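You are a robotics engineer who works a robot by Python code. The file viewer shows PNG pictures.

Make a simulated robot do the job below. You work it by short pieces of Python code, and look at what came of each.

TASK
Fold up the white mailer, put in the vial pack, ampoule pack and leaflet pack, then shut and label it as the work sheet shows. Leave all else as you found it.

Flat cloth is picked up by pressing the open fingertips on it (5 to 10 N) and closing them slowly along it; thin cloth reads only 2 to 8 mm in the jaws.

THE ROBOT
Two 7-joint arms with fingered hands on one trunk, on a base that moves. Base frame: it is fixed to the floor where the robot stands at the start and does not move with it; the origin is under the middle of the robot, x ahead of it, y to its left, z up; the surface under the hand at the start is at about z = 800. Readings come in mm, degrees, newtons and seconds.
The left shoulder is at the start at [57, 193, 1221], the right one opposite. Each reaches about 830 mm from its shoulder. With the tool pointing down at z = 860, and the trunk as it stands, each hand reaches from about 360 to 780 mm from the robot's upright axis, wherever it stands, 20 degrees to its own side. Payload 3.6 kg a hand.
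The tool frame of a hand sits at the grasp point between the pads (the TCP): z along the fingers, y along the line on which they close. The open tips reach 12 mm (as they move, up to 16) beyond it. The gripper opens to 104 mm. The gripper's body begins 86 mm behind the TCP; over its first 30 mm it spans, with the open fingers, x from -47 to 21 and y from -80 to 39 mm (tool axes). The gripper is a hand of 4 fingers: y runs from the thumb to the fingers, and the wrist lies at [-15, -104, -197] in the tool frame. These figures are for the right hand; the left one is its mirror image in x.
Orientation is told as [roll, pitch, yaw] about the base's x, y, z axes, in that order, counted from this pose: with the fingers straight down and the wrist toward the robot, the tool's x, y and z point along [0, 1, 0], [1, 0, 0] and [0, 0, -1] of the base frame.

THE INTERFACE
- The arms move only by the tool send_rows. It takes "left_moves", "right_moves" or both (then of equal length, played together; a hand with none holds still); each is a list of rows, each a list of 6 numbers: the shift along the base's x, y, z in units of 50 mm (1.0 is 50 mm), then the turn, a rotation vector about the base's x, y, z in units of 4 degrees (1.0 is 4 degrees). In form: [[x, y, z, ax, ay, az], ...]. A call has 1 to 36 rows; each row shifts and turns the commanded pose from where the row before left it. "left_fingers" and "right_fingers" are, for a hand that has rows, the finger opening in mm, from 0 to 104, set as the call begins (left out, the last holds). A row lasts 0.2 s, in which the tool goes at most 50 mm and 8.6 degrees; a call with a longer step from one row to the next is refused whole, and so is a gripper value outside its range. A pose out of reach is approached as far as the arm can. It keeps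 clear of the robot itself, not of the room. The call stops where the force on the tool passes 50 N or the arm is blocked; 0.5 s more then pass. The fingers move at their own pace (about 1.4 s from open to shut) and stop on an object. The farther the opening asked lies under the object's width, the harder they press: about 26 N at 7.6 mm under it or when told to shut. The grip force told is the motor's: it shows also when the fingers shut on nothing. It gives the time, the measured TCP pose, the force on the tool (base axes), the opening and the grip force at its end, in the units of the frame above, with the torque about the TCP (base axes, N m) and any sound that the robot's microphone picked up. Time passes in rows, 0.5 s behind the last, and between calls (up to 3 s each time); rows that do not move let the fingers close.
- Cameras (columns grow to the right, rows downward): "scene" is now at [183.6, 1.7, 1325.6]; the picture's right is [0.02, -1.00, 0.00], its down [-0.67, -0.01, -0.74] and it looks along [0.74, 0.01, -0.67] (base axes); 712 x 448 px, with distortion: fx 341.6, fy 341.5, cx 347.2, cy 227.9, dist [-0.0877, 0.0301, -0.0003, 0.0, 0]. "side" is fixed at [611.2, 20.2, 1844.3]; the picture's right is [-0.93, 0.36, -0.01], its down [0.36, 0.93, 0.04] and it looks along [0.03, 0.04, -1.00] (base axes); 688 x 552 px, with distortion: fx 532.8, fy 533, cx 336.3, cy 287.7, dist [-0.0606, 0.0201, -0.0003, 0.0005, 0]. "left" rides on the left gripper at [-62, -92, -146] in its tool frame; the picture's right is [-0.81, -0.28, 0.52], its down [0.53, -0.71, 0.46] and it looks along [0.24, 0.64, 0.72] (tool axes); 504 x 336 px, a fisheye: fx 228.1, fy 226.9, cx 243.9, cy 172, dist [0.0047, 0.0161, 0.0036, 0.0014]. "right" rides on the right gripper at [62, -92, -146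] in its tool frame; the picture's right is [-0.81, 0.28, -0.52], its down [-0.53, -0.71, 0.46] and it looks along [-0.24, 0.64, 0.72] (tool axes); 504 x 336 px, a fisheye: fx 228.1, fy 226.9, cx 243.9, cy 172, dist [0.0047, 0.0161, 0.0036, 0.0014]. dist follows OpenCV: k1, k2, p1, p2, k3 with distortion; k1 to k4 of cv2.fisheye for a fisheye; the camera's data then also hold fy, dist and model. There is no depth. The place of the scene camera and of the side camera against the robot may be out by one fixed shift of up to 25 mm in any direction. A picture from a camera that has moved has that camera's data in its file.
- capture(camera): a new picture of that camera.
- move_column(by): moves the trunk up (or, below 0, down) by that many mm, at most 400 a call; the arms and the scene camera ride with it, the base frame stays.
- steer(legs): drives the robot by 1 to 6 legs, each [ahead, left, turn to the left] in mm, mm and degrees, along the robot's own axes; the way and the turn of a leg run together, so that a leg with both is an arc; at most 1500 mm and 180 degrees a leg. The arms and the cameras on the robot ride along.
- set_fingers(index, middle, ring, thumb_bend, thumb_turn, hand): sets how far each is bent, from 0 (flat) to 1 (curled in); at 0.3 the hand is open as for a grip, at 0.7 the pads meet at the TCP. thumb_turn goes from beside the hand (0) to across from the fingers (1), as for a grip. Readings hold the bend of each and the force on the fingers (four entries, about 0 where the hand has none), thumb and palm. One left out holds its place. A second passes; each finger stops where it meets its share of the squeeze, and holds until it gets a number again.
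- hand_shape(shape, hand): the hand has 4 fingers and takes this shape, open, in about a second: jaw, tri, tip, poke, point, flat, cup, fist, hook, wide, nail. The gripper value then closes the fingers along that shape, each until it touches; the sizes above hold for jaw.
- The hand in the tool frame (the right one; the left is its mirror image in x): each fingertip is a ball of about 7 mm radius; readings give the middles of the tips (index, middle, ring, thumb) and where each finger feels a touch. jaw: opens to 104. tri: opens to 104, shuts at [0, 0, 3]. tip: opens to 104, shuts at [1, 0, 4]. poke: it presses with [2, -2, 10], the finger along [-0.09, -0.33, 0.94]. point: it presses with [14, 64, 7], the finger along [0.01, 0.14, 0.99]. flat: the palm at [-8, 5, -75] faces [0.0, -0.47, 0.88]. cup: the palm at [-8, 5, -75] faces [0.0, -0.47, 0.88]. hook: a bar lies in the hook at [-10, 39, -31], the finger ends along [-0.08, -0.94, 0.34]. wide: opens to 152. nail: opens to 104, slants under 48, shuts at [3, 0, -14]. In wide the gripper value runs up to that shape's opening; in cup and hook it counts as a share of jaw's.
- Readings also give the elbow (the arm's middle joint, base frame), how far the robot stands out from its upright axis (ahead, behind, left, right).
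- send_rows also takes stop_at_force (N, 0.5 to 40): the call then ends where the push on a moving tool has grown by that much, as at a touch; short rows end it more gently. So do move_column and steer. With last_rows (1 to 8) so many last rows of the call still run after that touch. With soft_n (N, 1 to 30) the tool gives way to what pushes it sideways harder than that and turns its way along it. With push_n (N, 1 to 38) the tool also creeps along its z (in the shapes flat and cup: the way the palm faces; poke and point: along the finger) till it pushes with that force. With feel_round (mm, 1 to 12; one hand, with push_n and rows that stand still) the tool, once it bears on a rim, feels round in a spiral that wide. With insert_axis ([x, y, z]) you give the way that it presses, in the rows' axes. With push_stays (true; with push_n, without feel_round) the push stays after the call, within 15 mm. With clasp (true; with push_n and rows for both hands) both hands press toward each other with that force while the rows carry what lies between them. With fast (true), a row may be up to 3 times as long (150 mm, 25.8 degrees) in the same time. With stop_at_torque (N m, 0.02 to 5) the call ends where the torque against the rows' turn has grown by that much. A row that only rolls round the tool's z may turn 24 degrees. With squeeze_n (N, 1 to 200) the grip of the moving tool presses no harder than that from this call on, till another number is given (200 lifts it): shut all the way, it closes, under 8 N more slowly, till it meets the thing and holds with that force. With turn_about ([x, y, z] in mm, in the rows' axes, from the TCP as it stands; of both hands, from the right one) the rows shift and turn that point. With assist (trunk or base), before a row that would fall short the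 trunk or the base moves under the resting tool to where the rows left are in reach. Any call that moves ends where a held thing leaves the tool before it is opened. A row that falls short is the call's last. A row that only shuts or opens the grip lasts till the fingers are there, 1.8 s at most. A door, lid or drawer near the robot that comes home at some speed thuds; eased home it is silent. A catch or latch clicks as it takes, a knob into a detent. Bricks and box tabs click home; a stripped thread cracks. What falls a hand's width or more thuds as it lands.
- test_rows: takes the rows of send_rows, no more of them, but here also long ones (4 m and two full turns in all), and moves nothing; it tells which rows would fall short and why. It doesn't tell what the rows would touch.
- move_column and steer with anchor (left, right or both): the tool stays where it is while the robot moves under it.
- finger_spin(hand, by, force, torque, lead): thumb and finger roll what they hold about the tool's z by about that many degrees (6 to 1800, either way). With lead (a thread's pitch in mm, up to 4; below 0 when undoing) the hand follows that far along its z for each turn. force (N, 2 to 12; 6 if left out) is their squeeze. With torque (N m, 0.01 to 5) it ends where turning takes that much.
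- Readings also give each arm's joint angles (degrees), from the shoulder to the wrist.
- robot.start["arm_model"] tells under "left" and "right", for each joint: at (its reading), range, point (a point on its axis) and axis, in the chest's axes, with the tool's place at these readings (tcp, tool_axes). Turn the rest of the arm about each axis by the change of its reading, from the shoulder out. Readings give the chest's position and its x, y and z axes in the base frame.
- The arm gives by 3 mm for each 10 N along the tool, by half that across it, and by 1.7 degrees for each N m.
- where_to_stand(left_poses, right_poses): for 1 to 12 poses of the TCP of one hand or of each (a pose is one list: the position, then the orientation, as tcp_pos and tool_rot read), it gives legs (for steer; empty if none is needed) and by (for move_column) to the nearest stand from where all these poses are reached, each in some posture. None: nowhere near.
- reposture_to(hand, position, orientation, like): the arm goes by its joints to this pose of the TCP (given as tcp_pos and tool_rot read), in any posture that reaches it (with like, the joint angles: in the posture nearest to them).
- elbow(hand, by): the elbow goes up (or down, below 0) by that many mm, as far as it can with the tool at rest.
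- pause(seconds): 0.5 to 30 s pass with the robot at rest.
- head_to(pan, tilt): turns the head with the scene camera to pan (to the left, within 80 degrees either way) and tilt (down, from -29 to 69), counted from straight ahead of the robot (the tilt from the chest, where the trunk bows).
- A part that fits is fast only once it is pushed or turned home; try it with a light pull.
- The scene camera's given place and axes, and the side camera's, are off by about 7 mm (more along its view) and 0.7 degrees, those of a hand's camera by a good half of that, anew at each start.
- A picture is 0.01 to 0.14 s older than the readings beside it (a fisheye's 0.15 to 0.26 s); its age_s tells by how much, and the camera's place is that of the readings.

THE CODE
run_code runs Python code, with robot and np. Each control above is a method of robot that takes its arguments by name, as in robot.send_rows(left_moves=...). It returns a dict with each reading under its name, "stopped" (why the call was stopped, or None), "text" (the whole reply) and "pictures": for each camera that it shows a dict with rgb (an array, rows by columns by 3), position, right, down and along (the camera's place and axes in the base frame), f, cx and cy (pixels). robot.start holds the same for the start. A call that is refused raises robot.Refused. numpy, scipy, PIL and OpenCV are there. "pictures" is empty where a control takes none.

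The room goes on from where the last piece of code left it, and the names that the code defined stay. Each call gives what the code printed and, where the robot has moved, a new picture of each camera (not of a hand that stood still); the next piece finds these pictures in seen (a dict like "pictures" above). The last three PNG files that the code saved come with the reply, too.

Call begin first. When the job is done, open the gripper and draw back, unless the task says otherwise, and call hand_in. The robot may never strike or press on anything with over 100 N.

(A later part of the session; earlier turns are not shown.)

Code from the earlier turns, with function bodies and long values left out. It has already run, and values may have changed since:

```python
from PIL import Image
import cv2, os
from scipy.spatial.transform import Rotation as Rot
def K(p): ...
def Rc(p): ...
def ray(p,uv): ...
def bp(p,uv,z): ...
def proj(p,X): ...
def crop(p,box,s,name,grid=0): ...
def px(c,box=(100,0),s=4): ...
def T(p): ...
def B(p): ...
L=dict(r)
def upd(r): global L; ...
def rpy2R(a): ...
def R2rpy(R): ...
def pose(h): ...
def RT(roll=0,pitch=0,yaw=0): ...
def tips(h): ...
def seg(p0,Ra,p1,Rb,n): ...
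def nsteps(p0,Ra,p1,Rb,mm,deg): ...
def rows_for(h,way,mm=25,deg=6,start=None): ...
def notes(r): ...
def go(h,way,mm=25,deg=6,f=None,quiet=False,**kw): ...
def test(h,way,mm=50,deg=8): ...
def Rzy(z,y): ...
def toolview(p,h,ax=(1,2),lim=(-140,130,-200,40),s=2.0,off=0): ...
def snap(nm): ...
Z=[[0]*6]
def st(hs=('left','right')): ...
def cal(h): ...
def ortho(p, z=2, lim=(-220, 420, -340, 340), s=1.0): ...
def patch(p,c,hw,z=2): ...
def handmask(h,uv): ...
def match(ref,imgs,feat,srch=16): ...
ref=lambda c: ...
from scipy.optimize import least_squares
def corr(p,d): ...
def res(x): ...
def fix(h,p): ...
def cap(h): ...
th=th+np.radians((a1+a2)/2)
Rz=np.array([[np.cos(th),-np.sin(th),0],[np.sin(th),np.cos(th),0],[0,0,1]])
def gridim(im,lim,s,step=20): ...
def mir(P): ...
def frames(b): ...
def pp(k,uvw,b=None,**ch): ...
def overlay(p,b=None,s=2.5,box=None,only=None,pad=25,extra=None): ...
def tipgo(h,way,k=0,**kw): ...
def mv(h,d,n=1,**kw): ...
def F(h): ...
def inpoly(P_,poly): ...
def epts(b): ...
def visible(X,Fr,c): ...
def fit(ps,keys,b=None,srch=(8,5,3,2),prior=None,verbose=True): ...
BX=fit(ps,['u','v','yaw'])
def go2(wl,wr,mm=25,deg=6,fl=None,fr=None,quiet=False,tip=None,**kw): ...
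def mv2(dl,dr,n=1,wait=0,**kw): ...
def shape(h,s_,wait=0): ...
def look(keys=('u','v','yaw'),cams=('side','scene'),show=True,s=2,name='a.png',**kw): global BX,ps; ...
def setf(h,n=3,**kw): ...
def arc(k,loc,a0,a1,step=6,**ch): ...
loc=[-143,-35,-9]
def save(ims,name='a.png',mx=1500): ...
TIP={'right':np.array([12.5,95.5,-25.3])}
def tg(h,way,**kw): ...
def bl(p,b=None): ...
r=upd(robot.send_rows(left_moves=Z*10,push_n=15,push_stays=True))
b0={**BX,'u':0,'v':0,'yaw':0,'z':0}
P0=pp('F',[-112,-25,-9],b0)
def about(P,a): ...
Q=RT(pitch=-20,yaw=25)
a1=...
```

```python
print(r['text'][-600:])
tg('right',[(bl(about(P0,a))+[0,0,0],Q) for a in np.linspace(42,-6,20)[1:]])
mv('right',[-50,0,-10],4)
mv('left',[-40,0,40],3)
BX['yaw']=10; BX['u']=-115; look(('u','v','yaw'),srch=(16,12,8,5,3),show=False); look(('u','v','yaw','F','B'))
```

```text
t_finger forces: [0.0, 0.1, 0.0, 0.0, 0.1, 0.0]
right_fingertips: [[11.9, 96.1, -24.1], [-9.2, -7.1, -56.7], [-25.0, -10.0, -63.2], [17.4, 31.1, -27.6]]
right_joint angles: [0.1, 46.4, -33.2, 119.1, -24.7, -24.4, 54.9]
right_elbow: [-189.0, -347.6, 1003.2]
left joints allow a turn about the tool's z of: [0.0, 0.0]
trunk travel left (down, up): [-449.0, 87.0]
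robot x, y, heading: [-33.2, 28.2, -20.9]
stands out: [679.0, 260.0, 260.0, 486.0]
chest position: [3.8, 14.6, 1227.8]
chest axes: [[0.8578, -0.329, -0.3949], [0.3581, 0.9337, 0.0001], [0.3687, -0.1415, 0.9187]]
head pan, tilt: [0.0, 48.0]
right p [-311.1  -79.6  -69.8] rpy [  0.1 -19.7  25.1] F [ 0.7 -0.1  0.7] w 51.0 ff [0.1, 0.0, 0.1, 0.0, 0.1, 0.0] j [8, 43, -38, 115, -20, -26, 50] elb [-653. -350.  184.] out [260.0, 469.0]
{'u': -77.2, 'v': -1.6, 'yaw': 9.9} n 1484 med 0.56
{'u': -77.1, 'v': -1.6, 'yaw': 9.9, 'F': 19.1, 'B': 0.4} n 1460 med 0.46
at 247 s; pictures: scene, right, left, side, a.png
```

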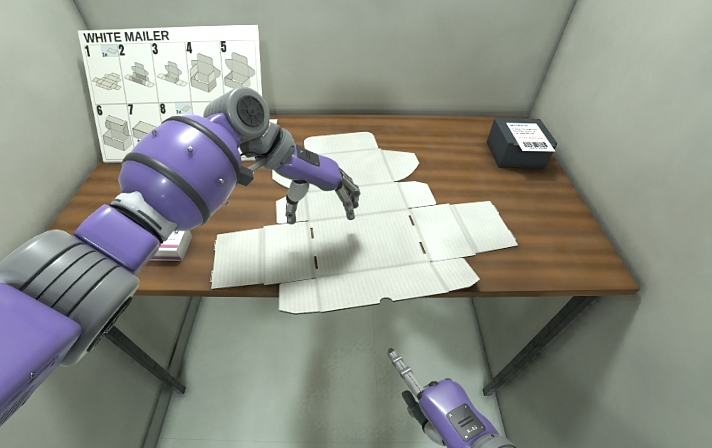

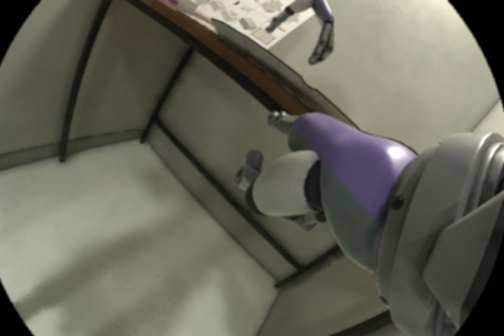

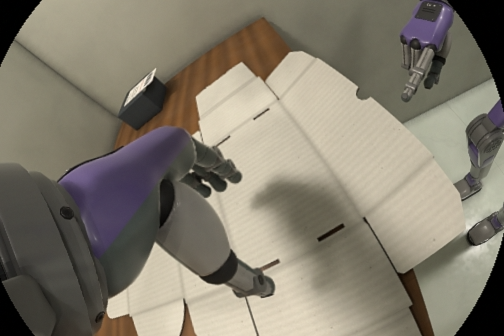

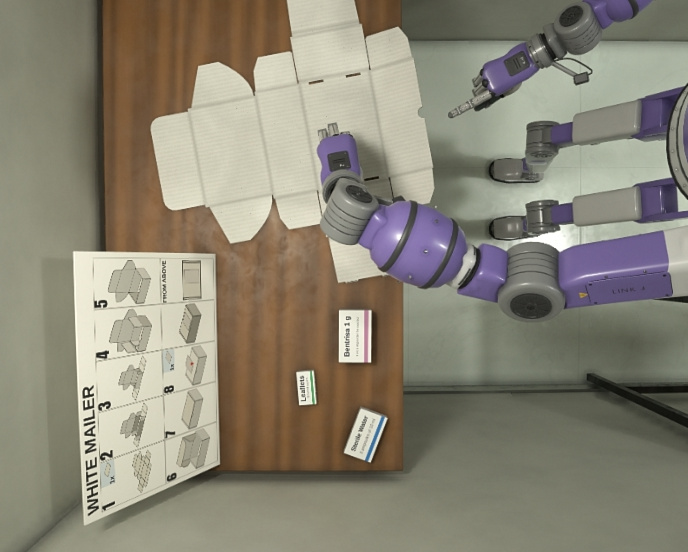

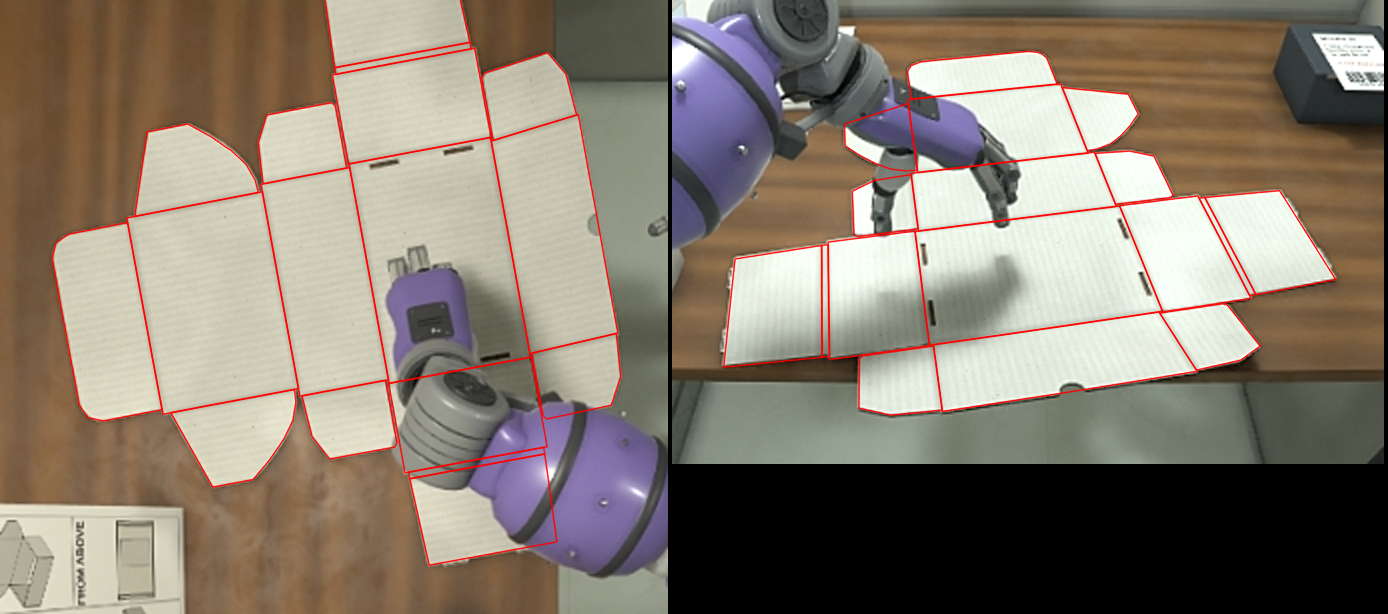

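```python
class Miss(Exception): pass
_go=go
def go(h,way,tol=7,**kw):
    p,R=pose(h)
    for q,Q_ in way:
        p=p if q is None else np.array(q,float); R=R if Q_ is None else Q_
    r=_go(h,way,**kw)
    if 'stop_at_force' not in kw and 'push_n' not in kw:
        p2,R2=pose(h); e=np.linalg.norm(p2-p); a=np.degrees(Rot.from_matrix(R2@R.T).magnitude())
        if e>tol or a>4 or r['stopped']: st(h); raise Miss(f'{h} missed by {e:.1f} mm {a:.1f} deg {r["stopped"]}')
    return r
def pin(h,n=14,rows=10):
    r=upd(robot.send_rows(**{h+'_moves':Z*rows},push_n=n,push_stays=True)); notes(r); st(h); print(tips(h)[[0,1,3]].ravel())
    if np.linalg.norm(F(h))<.55*n: raise Miss('no pin')
def where(): print('robot',T([*L['robot x, y, heading'][:2],800])[:2],L['robot x, y, heading'][2]-np.degrees(th),'chest',T(L['chest position']),np.degrees(np.arcsin(-L['chest axes'][0][2])))
go('right',[([-350,-110,40],None),([-200,-150,110],RT())])
go('left',[([-120,170,110],RT())])
r=upd(robot.steer(legs=[[70,20,0]])); notes(r); where()
r=upd(robot.move_column(by=-50)); notes(r); where(); st()
```

```text
right p [-199.7 -150.7  108.5] rpy [ 0.2 -0.1  0.1] F [ 0.5 -0.2  0.5] w 51.0 ff [0.0, 0.0, 0.0, 0.1, 0.0, 0.1] j [46, 45, -31, 126, 27, -86, 45] elb [-499. -361.  214.] out [322.0, 478.0]
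left p [-121.7  169.4  109.7] rpy [-0.4  0.1  0.1] F [ 0.  -0.6 -0.9] w 87.8 ff [0.1, 0.0, 0.1, 0.0, 0.0, 0.0] j [56, 24, -33, 106, 18, -89, 36] elb [-434.  347.  188.] out [379.0, 478.0]
robot [-600.6   59.1] -0.12302208683872351 chest [-559.4   61.7  427.9] 23.228558854099752
robot [-600.3   59.1] -0.12302208683872351 chest [-546.1   61.2  375.6] 28.26823524783634
left p [-51.2 188.6  59.3] rpy [-0.3  0.2 -0.1] F [ 0.3 -0.5 -0.2] w 86.9 ff [0.1, 0.1, 0.0, 0.0, 0.0, 0.1] j [55, 16, -23, 110, 11, -94, 27] elb [-367.  327.  105.] out [333.0, 446.0]
right p [-128.9 -130.2   58.4] rpy [ 0.3 -0.3  0.1] F [-0.2 -0.1 -0.6] w 51.0 ff [0.0, 0.0, 0.0, 0.1, 0.1, 0.1] j [43, 37, -20, 129, 23, -92, 37] elb [-437. -309.  123.] out [333.0, 446.0]
at 255 s; pictures: scene, right, left, side
```

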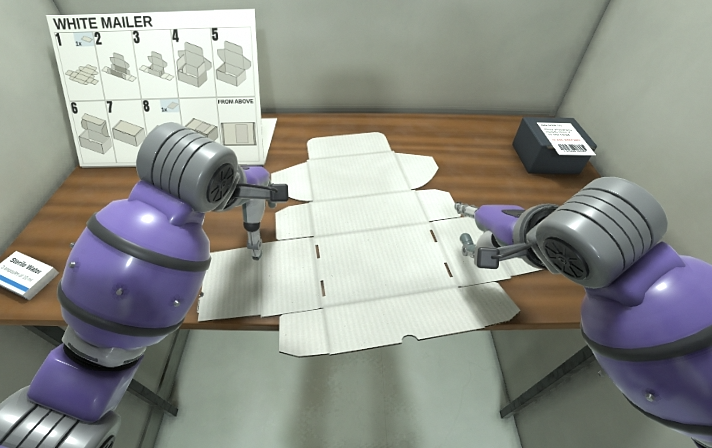

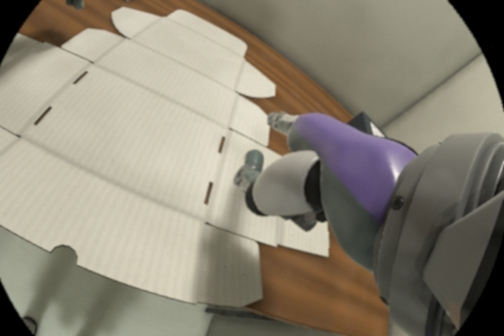

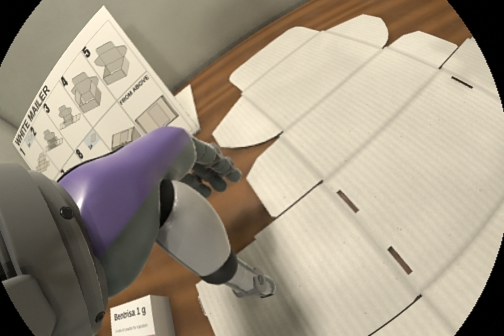

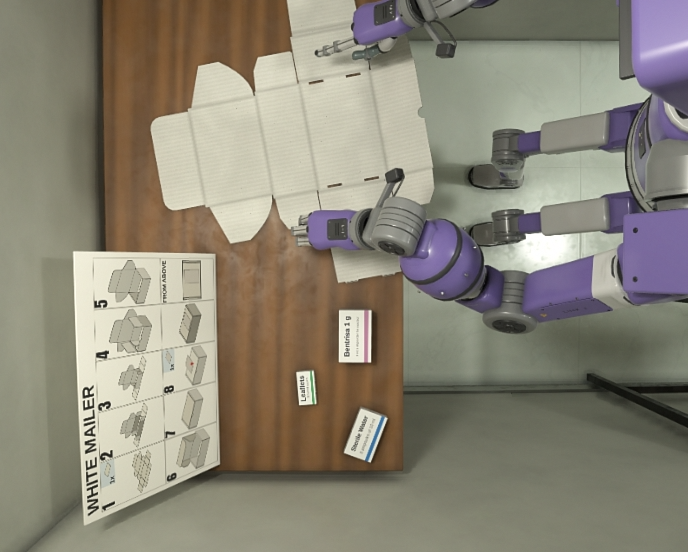

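```python
shape('left','poke'); shape('right','poke',1)
a=bl([88,192,0]); b=bl([88,-192,0])
go2([([a[0],a[1],60],RT()),([a[0],a[1],14],None)],[([b[0],b[1],60],RT()),([b[0],b[1],14],None)],tip=0,quiet=True)
mv2([0,0,0],[0,0,0],10,push_n=2.5); print(tips('left')[0],tips('right')[0],F('left'),F('right'))
a=tips('left')[0]; b=tips('right')[0]
mv2([-63-a[0],192-a[1],0],[-64-b[0],-190-b[1],0],32,push_n=2.5); print(tips('left')[0],tips('right')[0],F('left'),F('right'))
mv2([0,0,40],[0,0,40],2)
BX.update(u=-135,v=0,yaw=0); look(srch=(16,12,8,5,3),show=False); look(('u','v','yaw','F','B'))
```

```text
[-25.3 203.8   8.7] [  37.2 -175.4    8.1] [0.2 1.2 3.6] [ 0.7 -1.6  4.5]
[-62.5 193.    6.3] [ -61.1 -190.5   11. ] [0.  1.8 4.2] [ 0.1 -0.4  3.4]
{'u': -114.4, 'v': -1.7, 'yaw': 5.2} n 1525 med 0.53
{'u': -114.4, 'v': -1.1, 'yaw': 5.1, 'F': 18.7, 'B': 0.5} n 1498 med 0.42
at 272 s; pictures: scene, right, left, side, a.png
```

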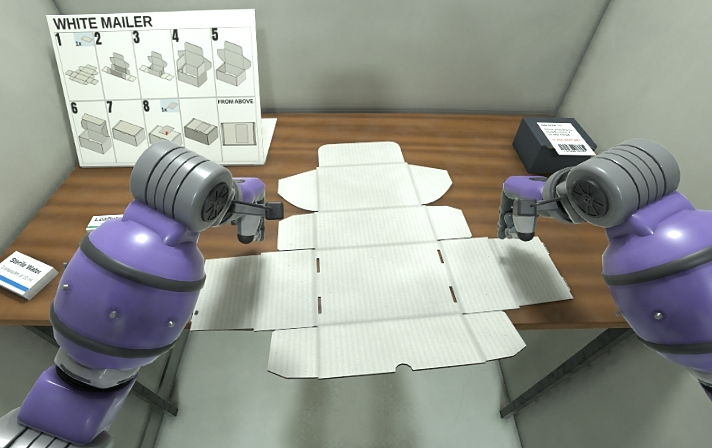

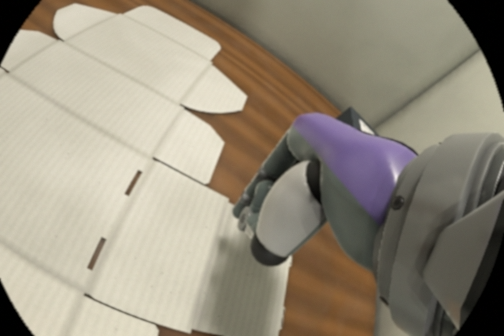

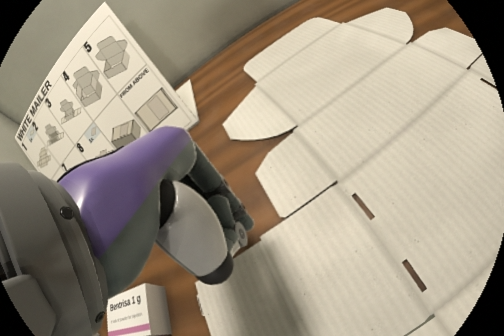

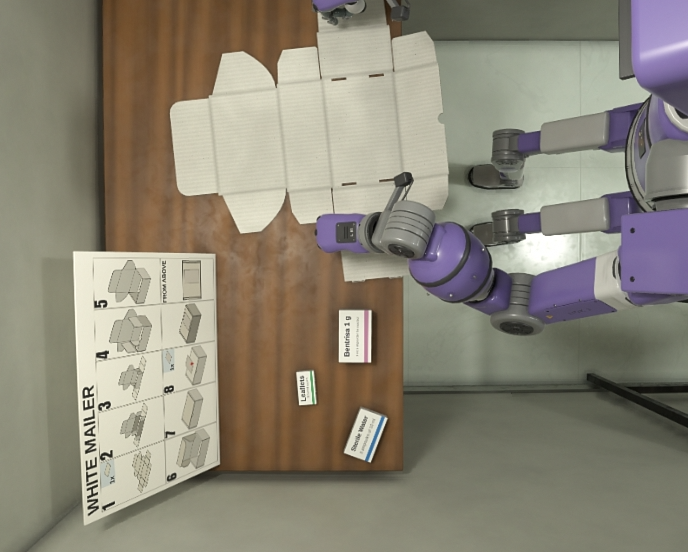

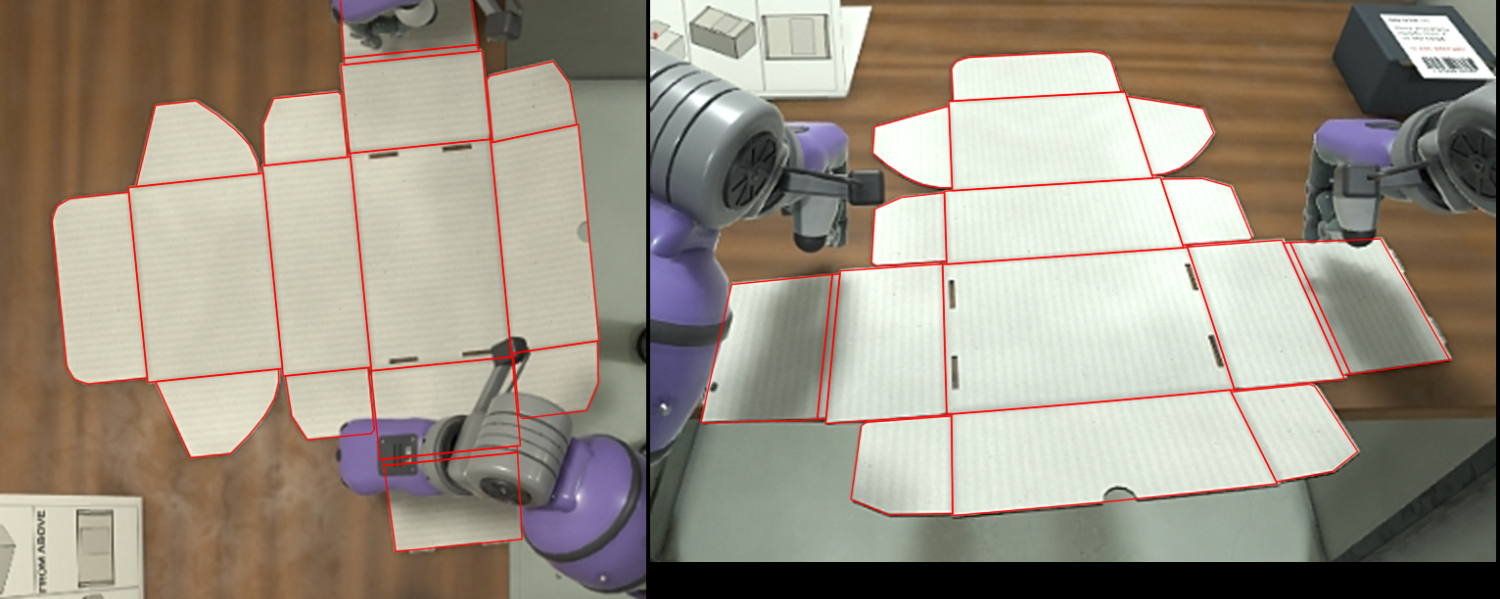

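```python
shape('left','jaw'); 
go('left',[(bl([108,85,50]),RT(yaw=-75))],f=90,quiet=True); go('left',[(bl([108,85,15]),None)],mm=10,quiet=True)
pin('left',15)
shape('right','point',1); setf('right',index=0.0)
b0={**BX,'u':0,'v':0,'yaw':0,'z':0}
P0=pp('F',[-122,-25,-9],b0)
def tt(h,way):
    R=pose(h)[1]; w=[]
    for q,Q in way:
        R=R if Q is None else Q; w.append((np.array(q,float)-R@TIP[h],R))
    rows=rows_for(h,w,1000,170); print(robot.test_rows(**{h+'_moves':rows})['text'].split('\n'+h+' fingertips')[0])
Q=RT(pitch=-15,yaw=45)
tt('right',[([-200,-100,110],Q),([-295,-70,80],Q),([-295,-70,-10],Q),(bl(about(P0,-4)),Q)]+[(bl(about(P0,a)),Q) for a in (15,30,45,55)])
```

```text
left p [-14.2  92.6  14.8] rpy [  0.5  -1.2 -74.9] F [-3.1  1.7 15.8] w 90.6 ff [0.0, 11.8, 0.1, 0.0, 4.3, 0.0] j [73, 12, -32, 69, 59, -79, -50] elb [-294.  303.  162.] out [316.0, 457.0]
[ -5.9  41.   12.1   9.9  46.2  12.1 -27.6 143.3  10.9]
right [0.0, 1.0, 1.0, 0.98, 0.87] [[12.8, 97.2, -25.4], [-9.9, -8.0, -58.0], [-25.2, -10.1, -61.7], [18.3, 30.5, -26.4]]
right hand would fall short: row 2 (row 2: joint 4 at its end (1 is at the shoulder); short by 34.0 mm and 0.0 degrees; another posture of the arm reaches the last pose; with assist the robot looks for a place from which the rows are in reach)
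at 287 s; pictures: scene, right, left, side
```

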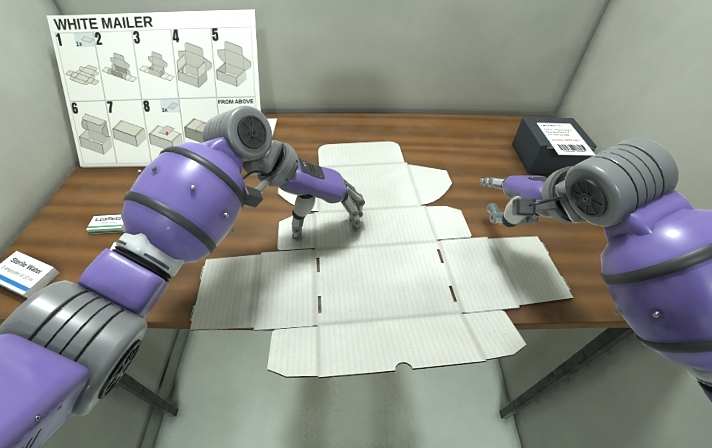

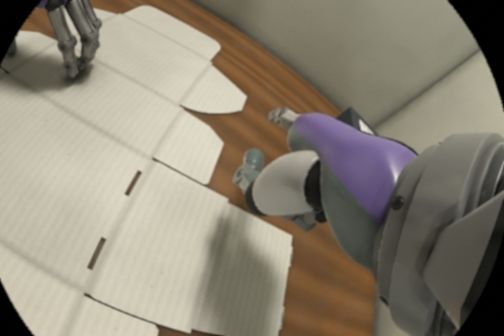

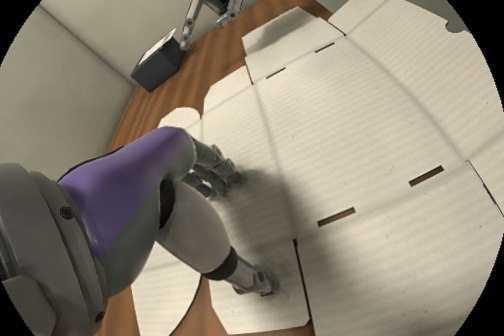

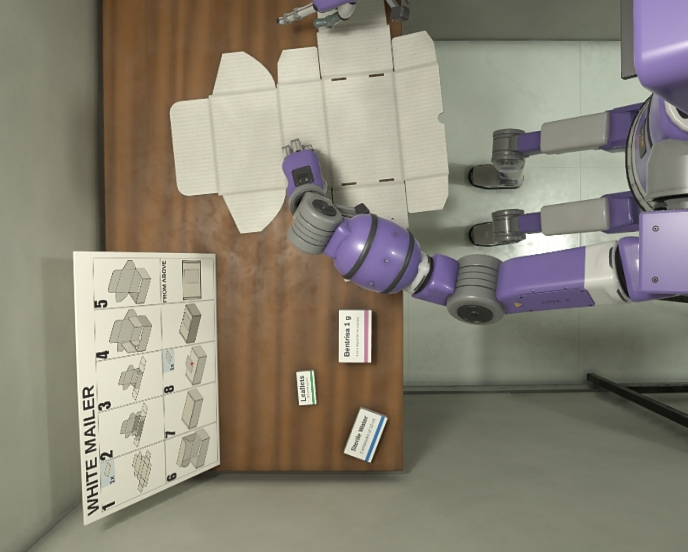

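```python
r=upd(robot.elbow(hand='left',by=90)); notes(r); pin('left',15,6)
Q=RT(pitch=-22,yaw=45)
way=[([-170,-100,100],RT(pitch=-10,yaw=35)),([-285,-60,55],Q),([-290,-60,-8],Q),(bl(about(P0,-4)),Q)]
tt('right',way+[(bl(about(P0,a)),Q) for a in (15,30,45,55)])
```

```text
left p [-14.3  92.3  12.9] rpy [  0.6  -0.8 -74.6] F [ 0.7  0.6 15.4] w 88.8 ff [0.0, 8.8, 0.0, 0.0, 5.8, 0.0] j [95, 26, -79, 69, 95, -52, -43] elb [-259.  366.  258.] out [377.0, 456.0]
[ -6.3  42.    9.1  10.5  46.4  11.1 -28.1 142.5   9.4]
every row is in reach
at 289 s; pictures: scene, side
```

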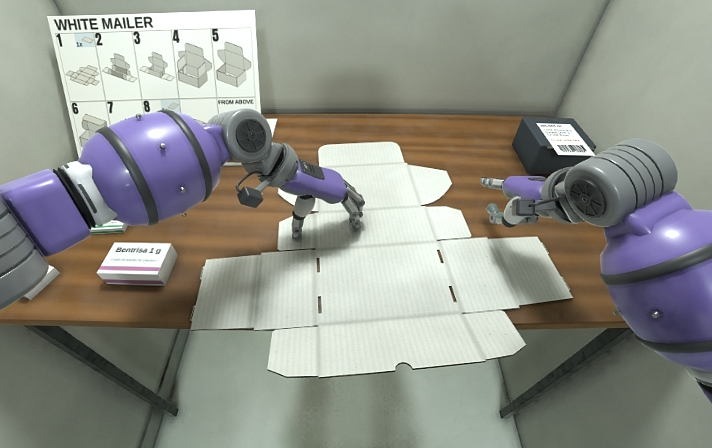

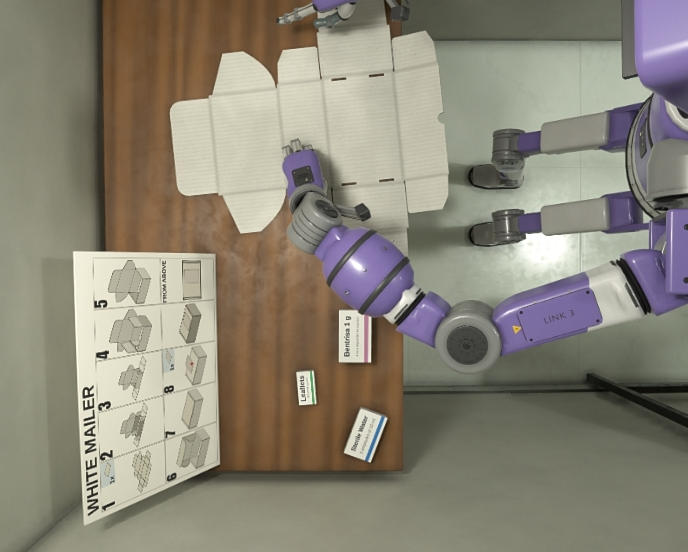

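```python
tg('right',way,mm=15)
for a0,a1 in [(-4,14),(14,30),(30,45),(45,58)]:
    tg('right',[(bl(about(P0,a)),Q) for a in np.linspace(a0,a1,9)[1:]],quiet=True); print(a1,tips('right')[0],F('right'),L['right_finger forces'][0],F('left'))
    if np.linalg.norm(F('right'))>5: break
pS=[cap('scene'),cap('side')]; save([p['rgb'] for p in pS],'b.png')
tg('right',[(bl(about(P0,a)),Q) for a in np.linspace(a1,10,16)[1:]]); print(L['right_finger forces'],F('left'))
```

```text
right p [-280.3 -100.6  -63.5] rpy [ -0.1 -21.7  44.9] F [-0.   0.9  0.1] w 51.9 ff [0.1, 0.0, 0.0, 0.0, 0.1, 0.1] j [-8, 48, -9, 124, 65, -21, -40] elb [-630. -360.  177.] out [377.0, 499.0]
14 [-225.2  -35.5   60.2] [-1.1 -0.3  0.1] 0.9 [-0.3  0.1 14.3]
30 [-200.1  -33.7  109. ] [-0.7 -0.1 -0.6] 1.7 [-0.8  1.6 14.5]
45 [-166.6  -33.4  153.5] [-1.9  0.8 -0.5] 1.5 [-1.5  0.1 14.8]
58 [-134.4  -26.7  170.5] [-1.2 -0.  -0.8] 1.4 [ 0.2  0.5 14.3]
right p [-276.7 -101.5  -16.4] rpy [ -0.3 -22.   44.5] F [0.3 0.6 0.6] w 52.8 ff [0.0, 0.1, 0.0, 0.0, 0.1, 0.0] j [-12, 48, 0, 133, 61, -27, -31] elb [-638. -360.  188.] out [377.0, 502.0]
[0.0, 0.1, 0.0, 0.0, 0.1, 0.0] [-0.9 -0.  14.2]
at 309 s; pictures: scene, right, side, b.png
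```

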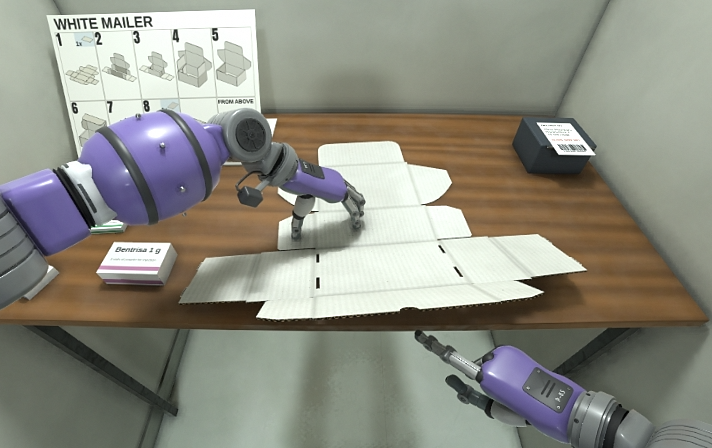

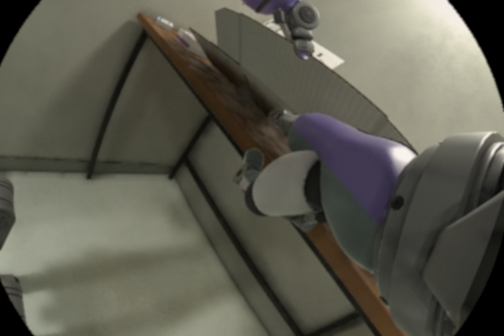

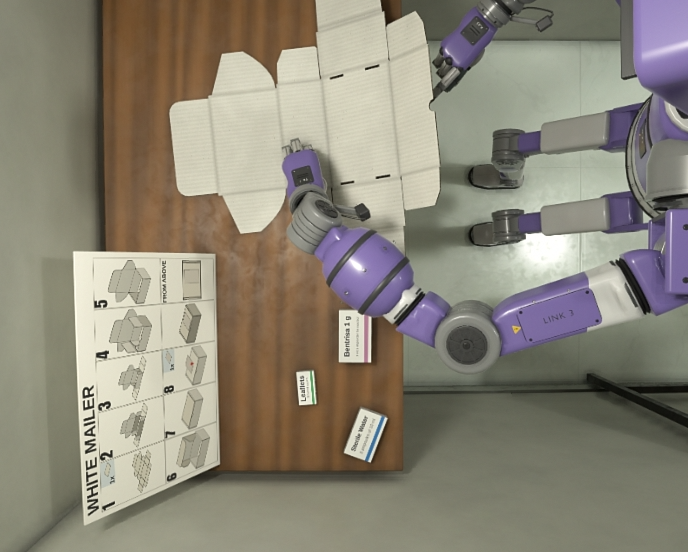

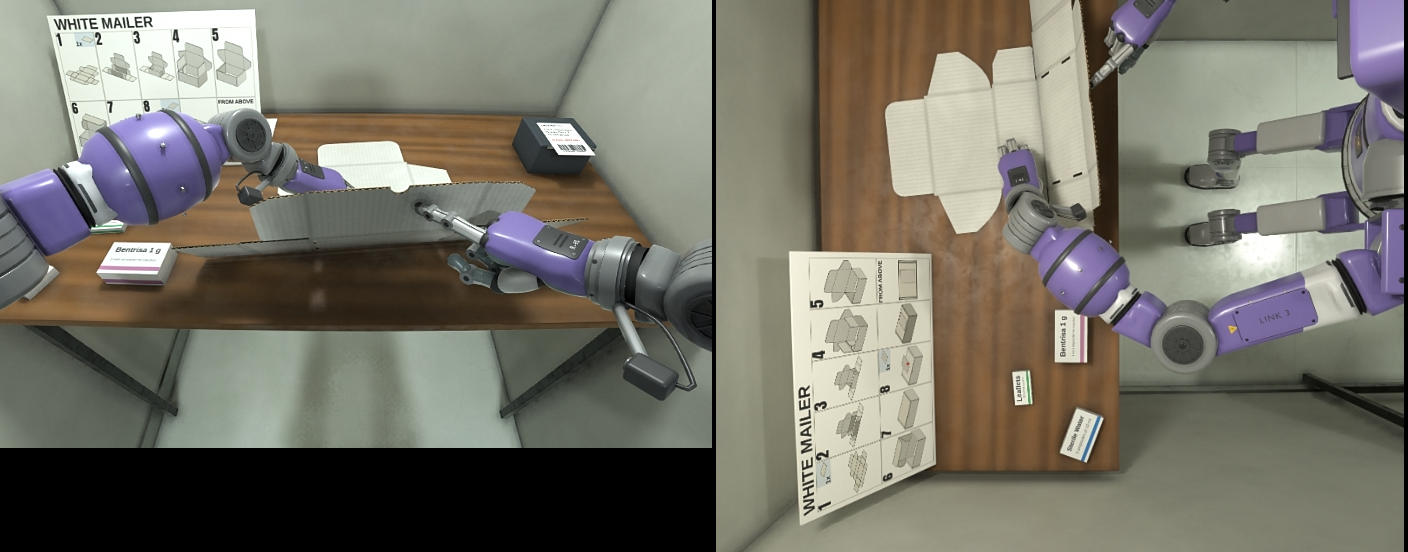

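```python
tg('right',[([-290,-70,45],Q),([-290,-70,75],RT(pitch=-30,yaw=50))],quiet=True,tol=15)
mv('left',[0,0,25],8); mv('left',[-30,0,45],4)
go('left',[(bl([-10,50,70]),RT(yaw=-75))],quiet=True)
BX['B']=17; look(('u','v','yaw','F','B'),show=True)
```

```text
{'u': -112.7, 'v': 0.8, 'yaw': 5.7, 'F': 45.6, 'B': 16.1} n 816 med 0.48
at 314 s; pictures: scene, right, left, side, a.png
```

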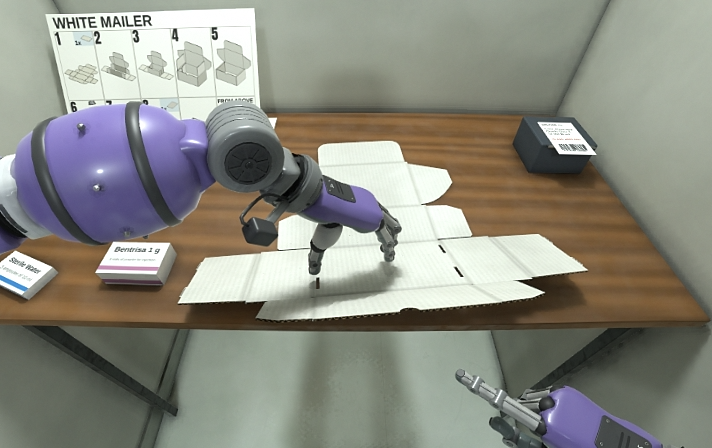

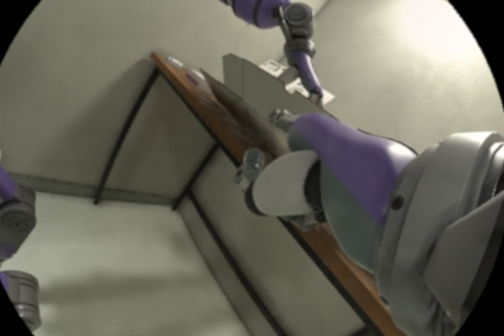

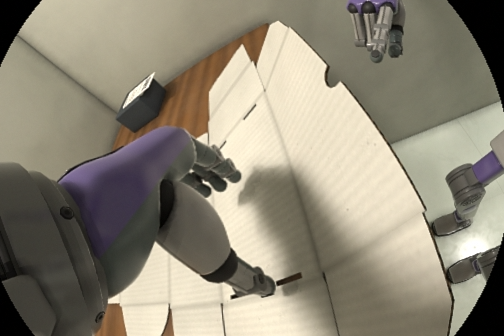

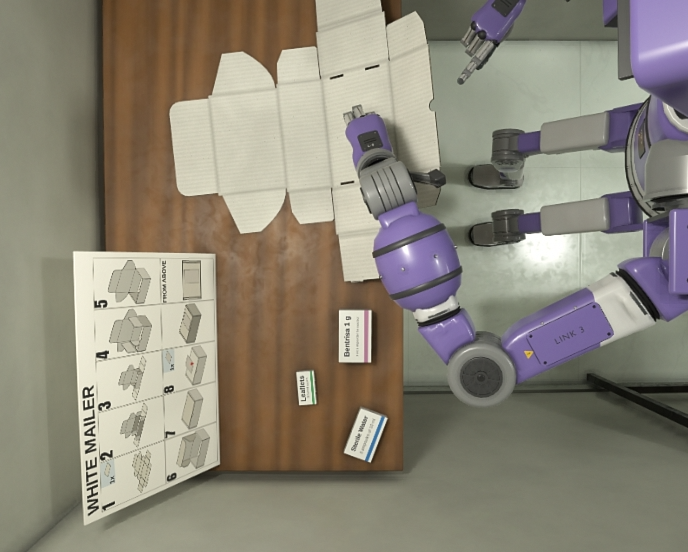

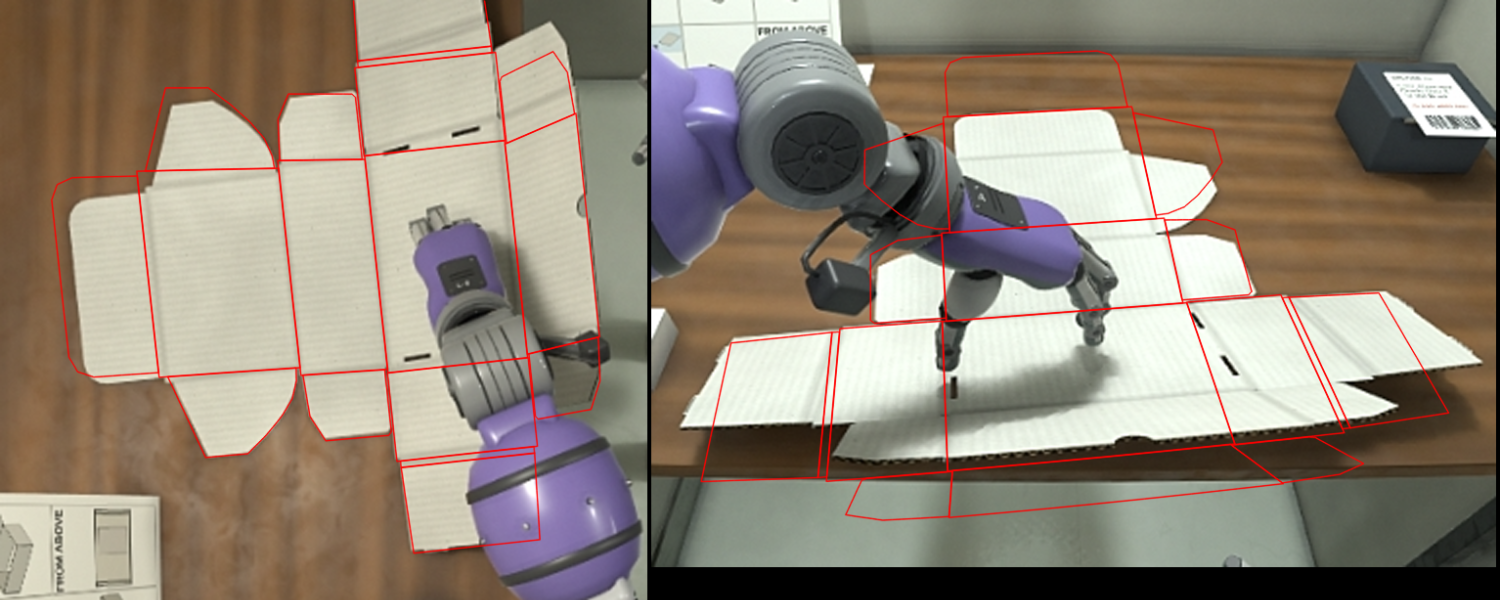

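```python
mv('left',[-40,0,30],2)
way=[([-285,-110,130],RT(pitch=-35,yaw=55)),([-170,-200,150],RT(pitch=-24,yaw=70))]
tt('right',way); tg('right',way)
```

```text
every row is in reach
right p [-208.2 -256.3   80.9] rpy [  0.4 -25.9  67.5] F [ 0.7  0.1 -0.1] w 52.9 ff [0.0, 0.0, 0.1, 0.1, 0.0, 0.0] j [-64, 87, 64, 102, -20, 51, 76] elb [-518. -441.  349.] out [429.0, 592.0]
STOPPED stopped in row 10 (right hand): the arm was blocked; the commanded pose is now the measured one
right p [-208.2 -256.3   80.9] rpy [  0.4 -25.9  67.5] F [ 0.7  0.1 -0.1] w 52.9 ff [0.0, 0.0, 0.1, 0.1, 0.0, 0.0] j [-64, 87, 64, 102, -20, 51, 76] elb [-518. -441.  349.] out [429.0, 592.0]
STOPPED stopped in row 10 (right hand): the arm was blocked; the commanded pose is now the measured one
Traceback (most recent call last):
  File "code35", line 4, in <module>
    tt('right',way); tg('right',way)
                     ~~^^^^^^^^^^^^^
  File "code27", line 7, in tg
    return go(h,w,**kw)
  File "code29", line 11, in go
    if e>tol or a>4 or r['stopped']: st(h); raise Miss(f'{h} missed by {e:.1f} mm {a:.1f} deg {r["stopped"]}')
                                            ^^^^^^^^^^^^^^^^^^^^^^^^^^^^^^^^^^^^^^^^^^^^^^^^^^^^^^^^^^^^^^^^^^
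Miss: right missed by 31.9 mm 3.0 deg stopped in row 10 (right hand): the arm was blocked; the commanded pose is now the measured one
at 317 s; pictures: scene, right, left, side
```

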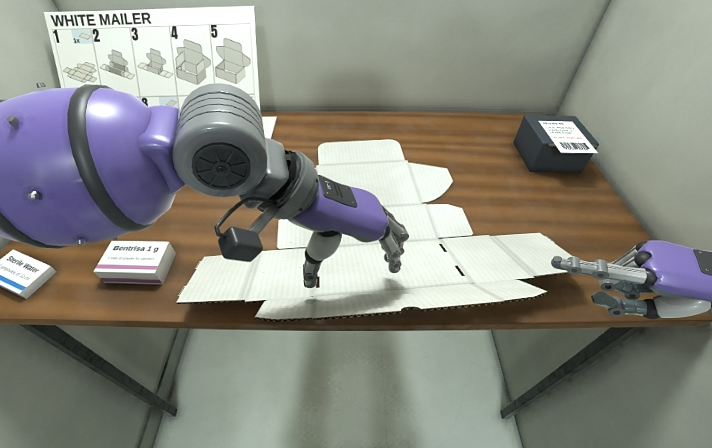

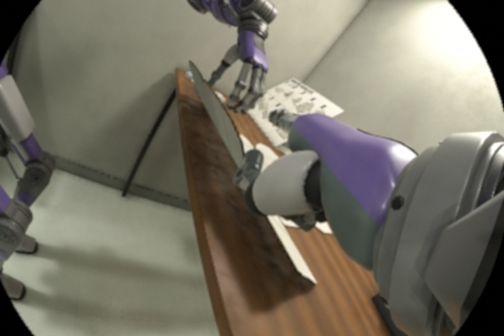

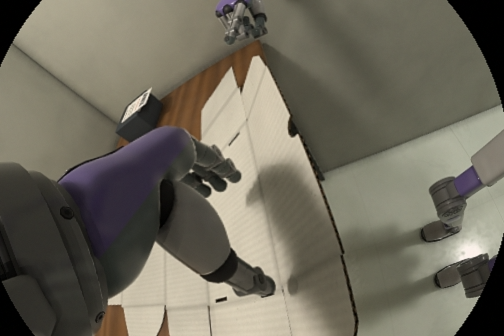

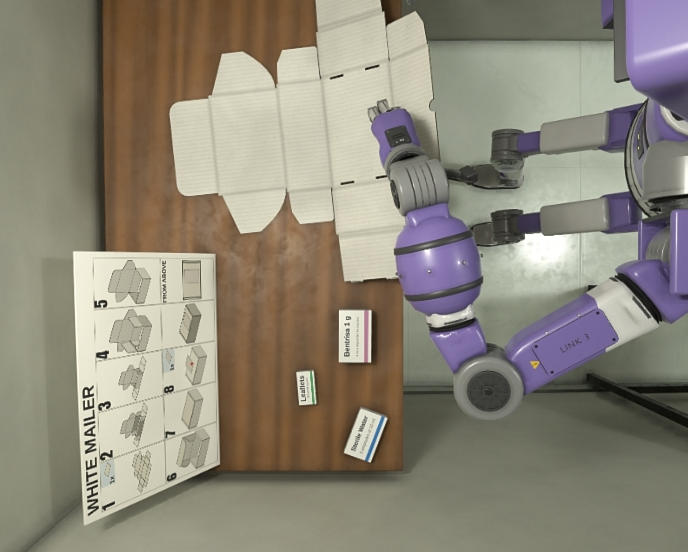

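```python
where()
r=mv('right',[0,50,10],8); st('right'); print(r['stopped']); where()
r=upd(robot.head_to(pan=-60,tilt=35))
```

```text
robot [-600.3   59.1] -0.12302208683872351 chest [-545.1   62.1  370.2] 28.70499731797312
right p [-208.3 -205.5   89.7] rpy [  0.5 -26.   67.4] F [-0.   0.3  0.5] w 52.9 ff [0.0, 0.0, 0.1, 0.0, 0.0, 0.0] j [-62, 87, 65, 112, -25, 42, 84] elb [-515. -442.  347.] out [429.0, 573.0]
None
robot [-600.3   59.1] -0.12302208683872351 chest [-542.8   60.5  365.5] 29.03212946028071
at 321 s; pictures: scene, right, side
```

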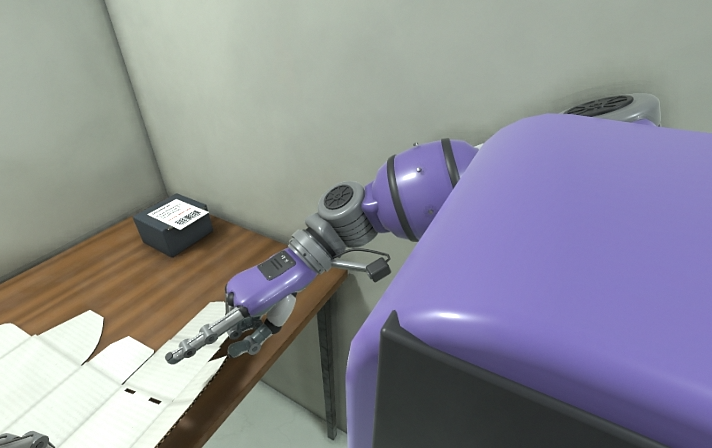

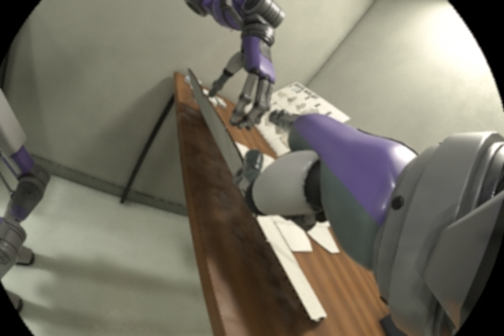

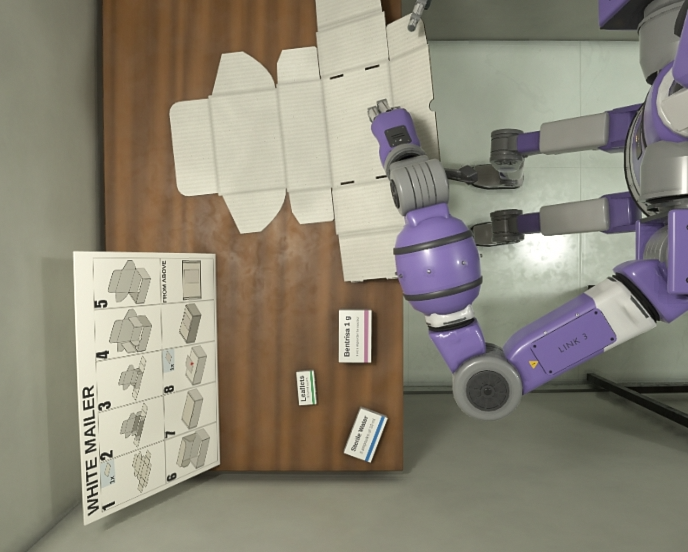

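```python
r=upd(robot.elbow(hand='right',by=-140)); notes(r); st('right')
upd(robot.head_to(pan=0,tilt=48))
AM=robot.start['arm_model']
def fk(h,q):
    m=AM[h]; R=np.eye(3); t=np.zeros(3); P_=[];A_=[]
    for i in range(7):
        p=np.array(m['point'][i]); a=np.array(m['axis'][i]); P_.append(R@p+t); A_.append(R@a)
        Ri=Rot.from_rotvec(a*np.radians(q[i]-m['at'][i])).as_matrix(); t=t+R@(p-Ri@p); R=R@Ri
    C=Rz.T@np.array(L['chest axes']).T; c=T(L['chest position'])
    return C@(R@np.array(m['tcp'])+t)+c, C@R@np.array(m['tool_axes']).T, np.array(P_)@C.T+c, np.array(A_)@C.T
for h in ('left','right'):
    p,R,P_,A_=fk(h,L[h+'_joint angles']); print(p-pose(h)[0],np.degrees(Rot.from_matrix(R@pose(h)[1].T).magnitude()),P_[[1,3,5]],T(L[h+'_elbow']))
def ik(h,p,R,q0=None,w=.02,elb=None):
    q0=np.array(L[h+'_joint angles'] if q0 is None else q0,float); lo,hi=np.array(AM[h]['range'],float).T
    def f(q):
        a,Q_,P_,_=fk(h,q); o=[a-p,Rot.from_matrix(Q_@R.T).as_rotvec(degrees=True)*3,(q-q0)*w]
        if elb is not None: o.append([(P_[3][2]-elb)*.05])
        return np.concatenate(o)
    s=least_squares(f,np.clip(q0,lo+2.1,hi-2.1),bounds=(lo+2,hi-2)); return s.x,np.linalg.norm(s.fun[:6])
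```

```text
right p [-208.8 -207.7   91.2] rpy [  0.2 -26.   67.3] F [-0.4 -0.4  0.1] w 52.9 ff [0.1, 0.1, 0.1, 0.0, 0.0, 0.1] j [9, 59, 19, 112, -63, 66, 113] elb [-553. -403.  201.] out [429.0, 552.0]
[ 1.4  1.8 -0.4] 0.15037826050862024 [[-526.7  254.6  355.2]
 [-274.6  428.   287.7]
 [-179.1  155.   299.1]] [-273.3  426.7  287.7]
[ 0.   2.3 -0.4] 0.05584975365306703 [[-525.4 -130.6  355.2]
 [-550.9 -402.4  201.3]
 [-263.2 -378.2  222. ]] [-553.3 -402.7  201.1]
at 325 s; pictures: scene, side
```

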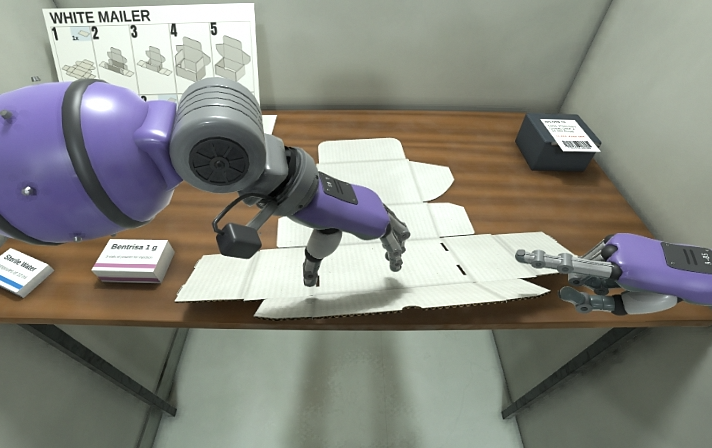

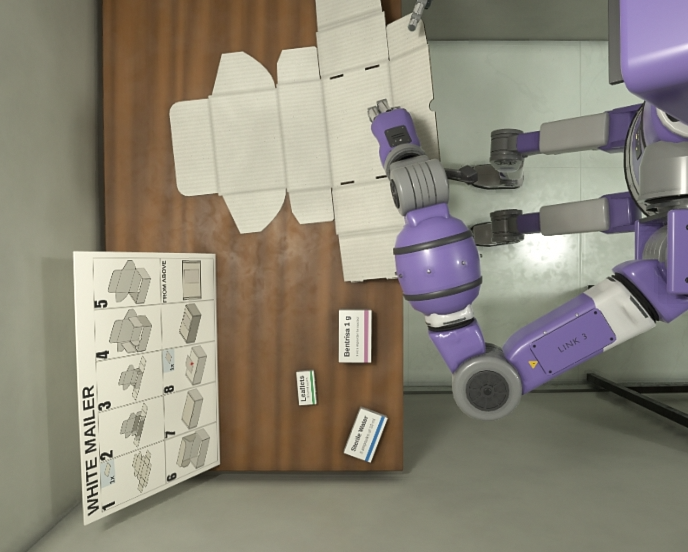

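```python
def jpath(h,q1,n=8):
    q0=np.array(L[h+'_joint angles'])
    for s_ in np.linspace(0,1,n+1):
        p,R,P_,A_=fk(h,q0+(q1-q0)*s_); cam=p+R@np.array([62 if h=='right' else -62,-92,-146])
        print(' tcp',p.round(),'tip',(p+R@L[h+'_fingertips'][0]).round(),'wrist',P_[5].round(),'elb',P_[3].round(),'cam',cam.round())
def repost(h,p,R,q):
    r=upd(robot.reposture_to(hand=h,position=B(p).tolist(),orientation=R2rpy(Rz@R).tolist(),like=[float(a) for a in q])); notes(r); st(h); return r
q,e=ik('right',np.array([-120,-130,170.]),RT(yaw=30),[46,30,-25,120,40,-90,20],elb=170); print(q,e); jpath('right',q)
```

```text
[ 62.7  40.5 -12.1 125.1  57.3 -99.4  11.4] 0.004361280575436695
 tcp [-209. -205.   91.] tip [-190. -131.  159.] wrist [-263. -378.  222.] elb [-551. -402.  201.] cam [-322. -318.  182.]
 tcp [-133. -176.  180.] tip [-131. -125.  269.] wrist [-251. -359.  231.] elb [-535. -395.  187.] cam [-283. -279.  194.]
 tcp [ -75. -188.  262.] tip [ -83. -158.  360.] wrist [-239. -338.  242.] elb [-516. -387.  175.] cam [-243. -247.  222.]
 tcp [ -31. -221.  308.] tip [ -39. -209.  409.] wrist [-228. -316.  257.] elb [-495. -378.  166.] cam [-207. -225.  254.]
 tcp [  -1. -247.  308.] tip [   6. -249.  410.] wrist [-218. -293.  274.] elb [-472. -369.  159.] cam [-178. -208.  279.]
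 tcp [  12. -244.  275.] tip [  44. -252.  371.] wrist [-209. -269.  294.] elb [-447. -360.  156.] cam [-162. -189.  293.]
 tcp [  -2. -209.  228.] tip [  59. -211.  311.] wrist [-204. -245.  317.] elb [-421. -350.  157.] cam [-164. -162.  298.]
 tcp [ -48. -162.  190.] tip [  33. -140.  248.] wrist [-202. -220.  342.] elb [-394. -339.  161.] cam [-189. -136.  304.]
 tcp [-120. -130.  170.] tip [-41. -71. 198.] wrist [-203. -195.  367.] elb [-368. -328.  170.] cam [-231. -122.  316.]
at 325 s; pictures: none, as the robot has not moved
```

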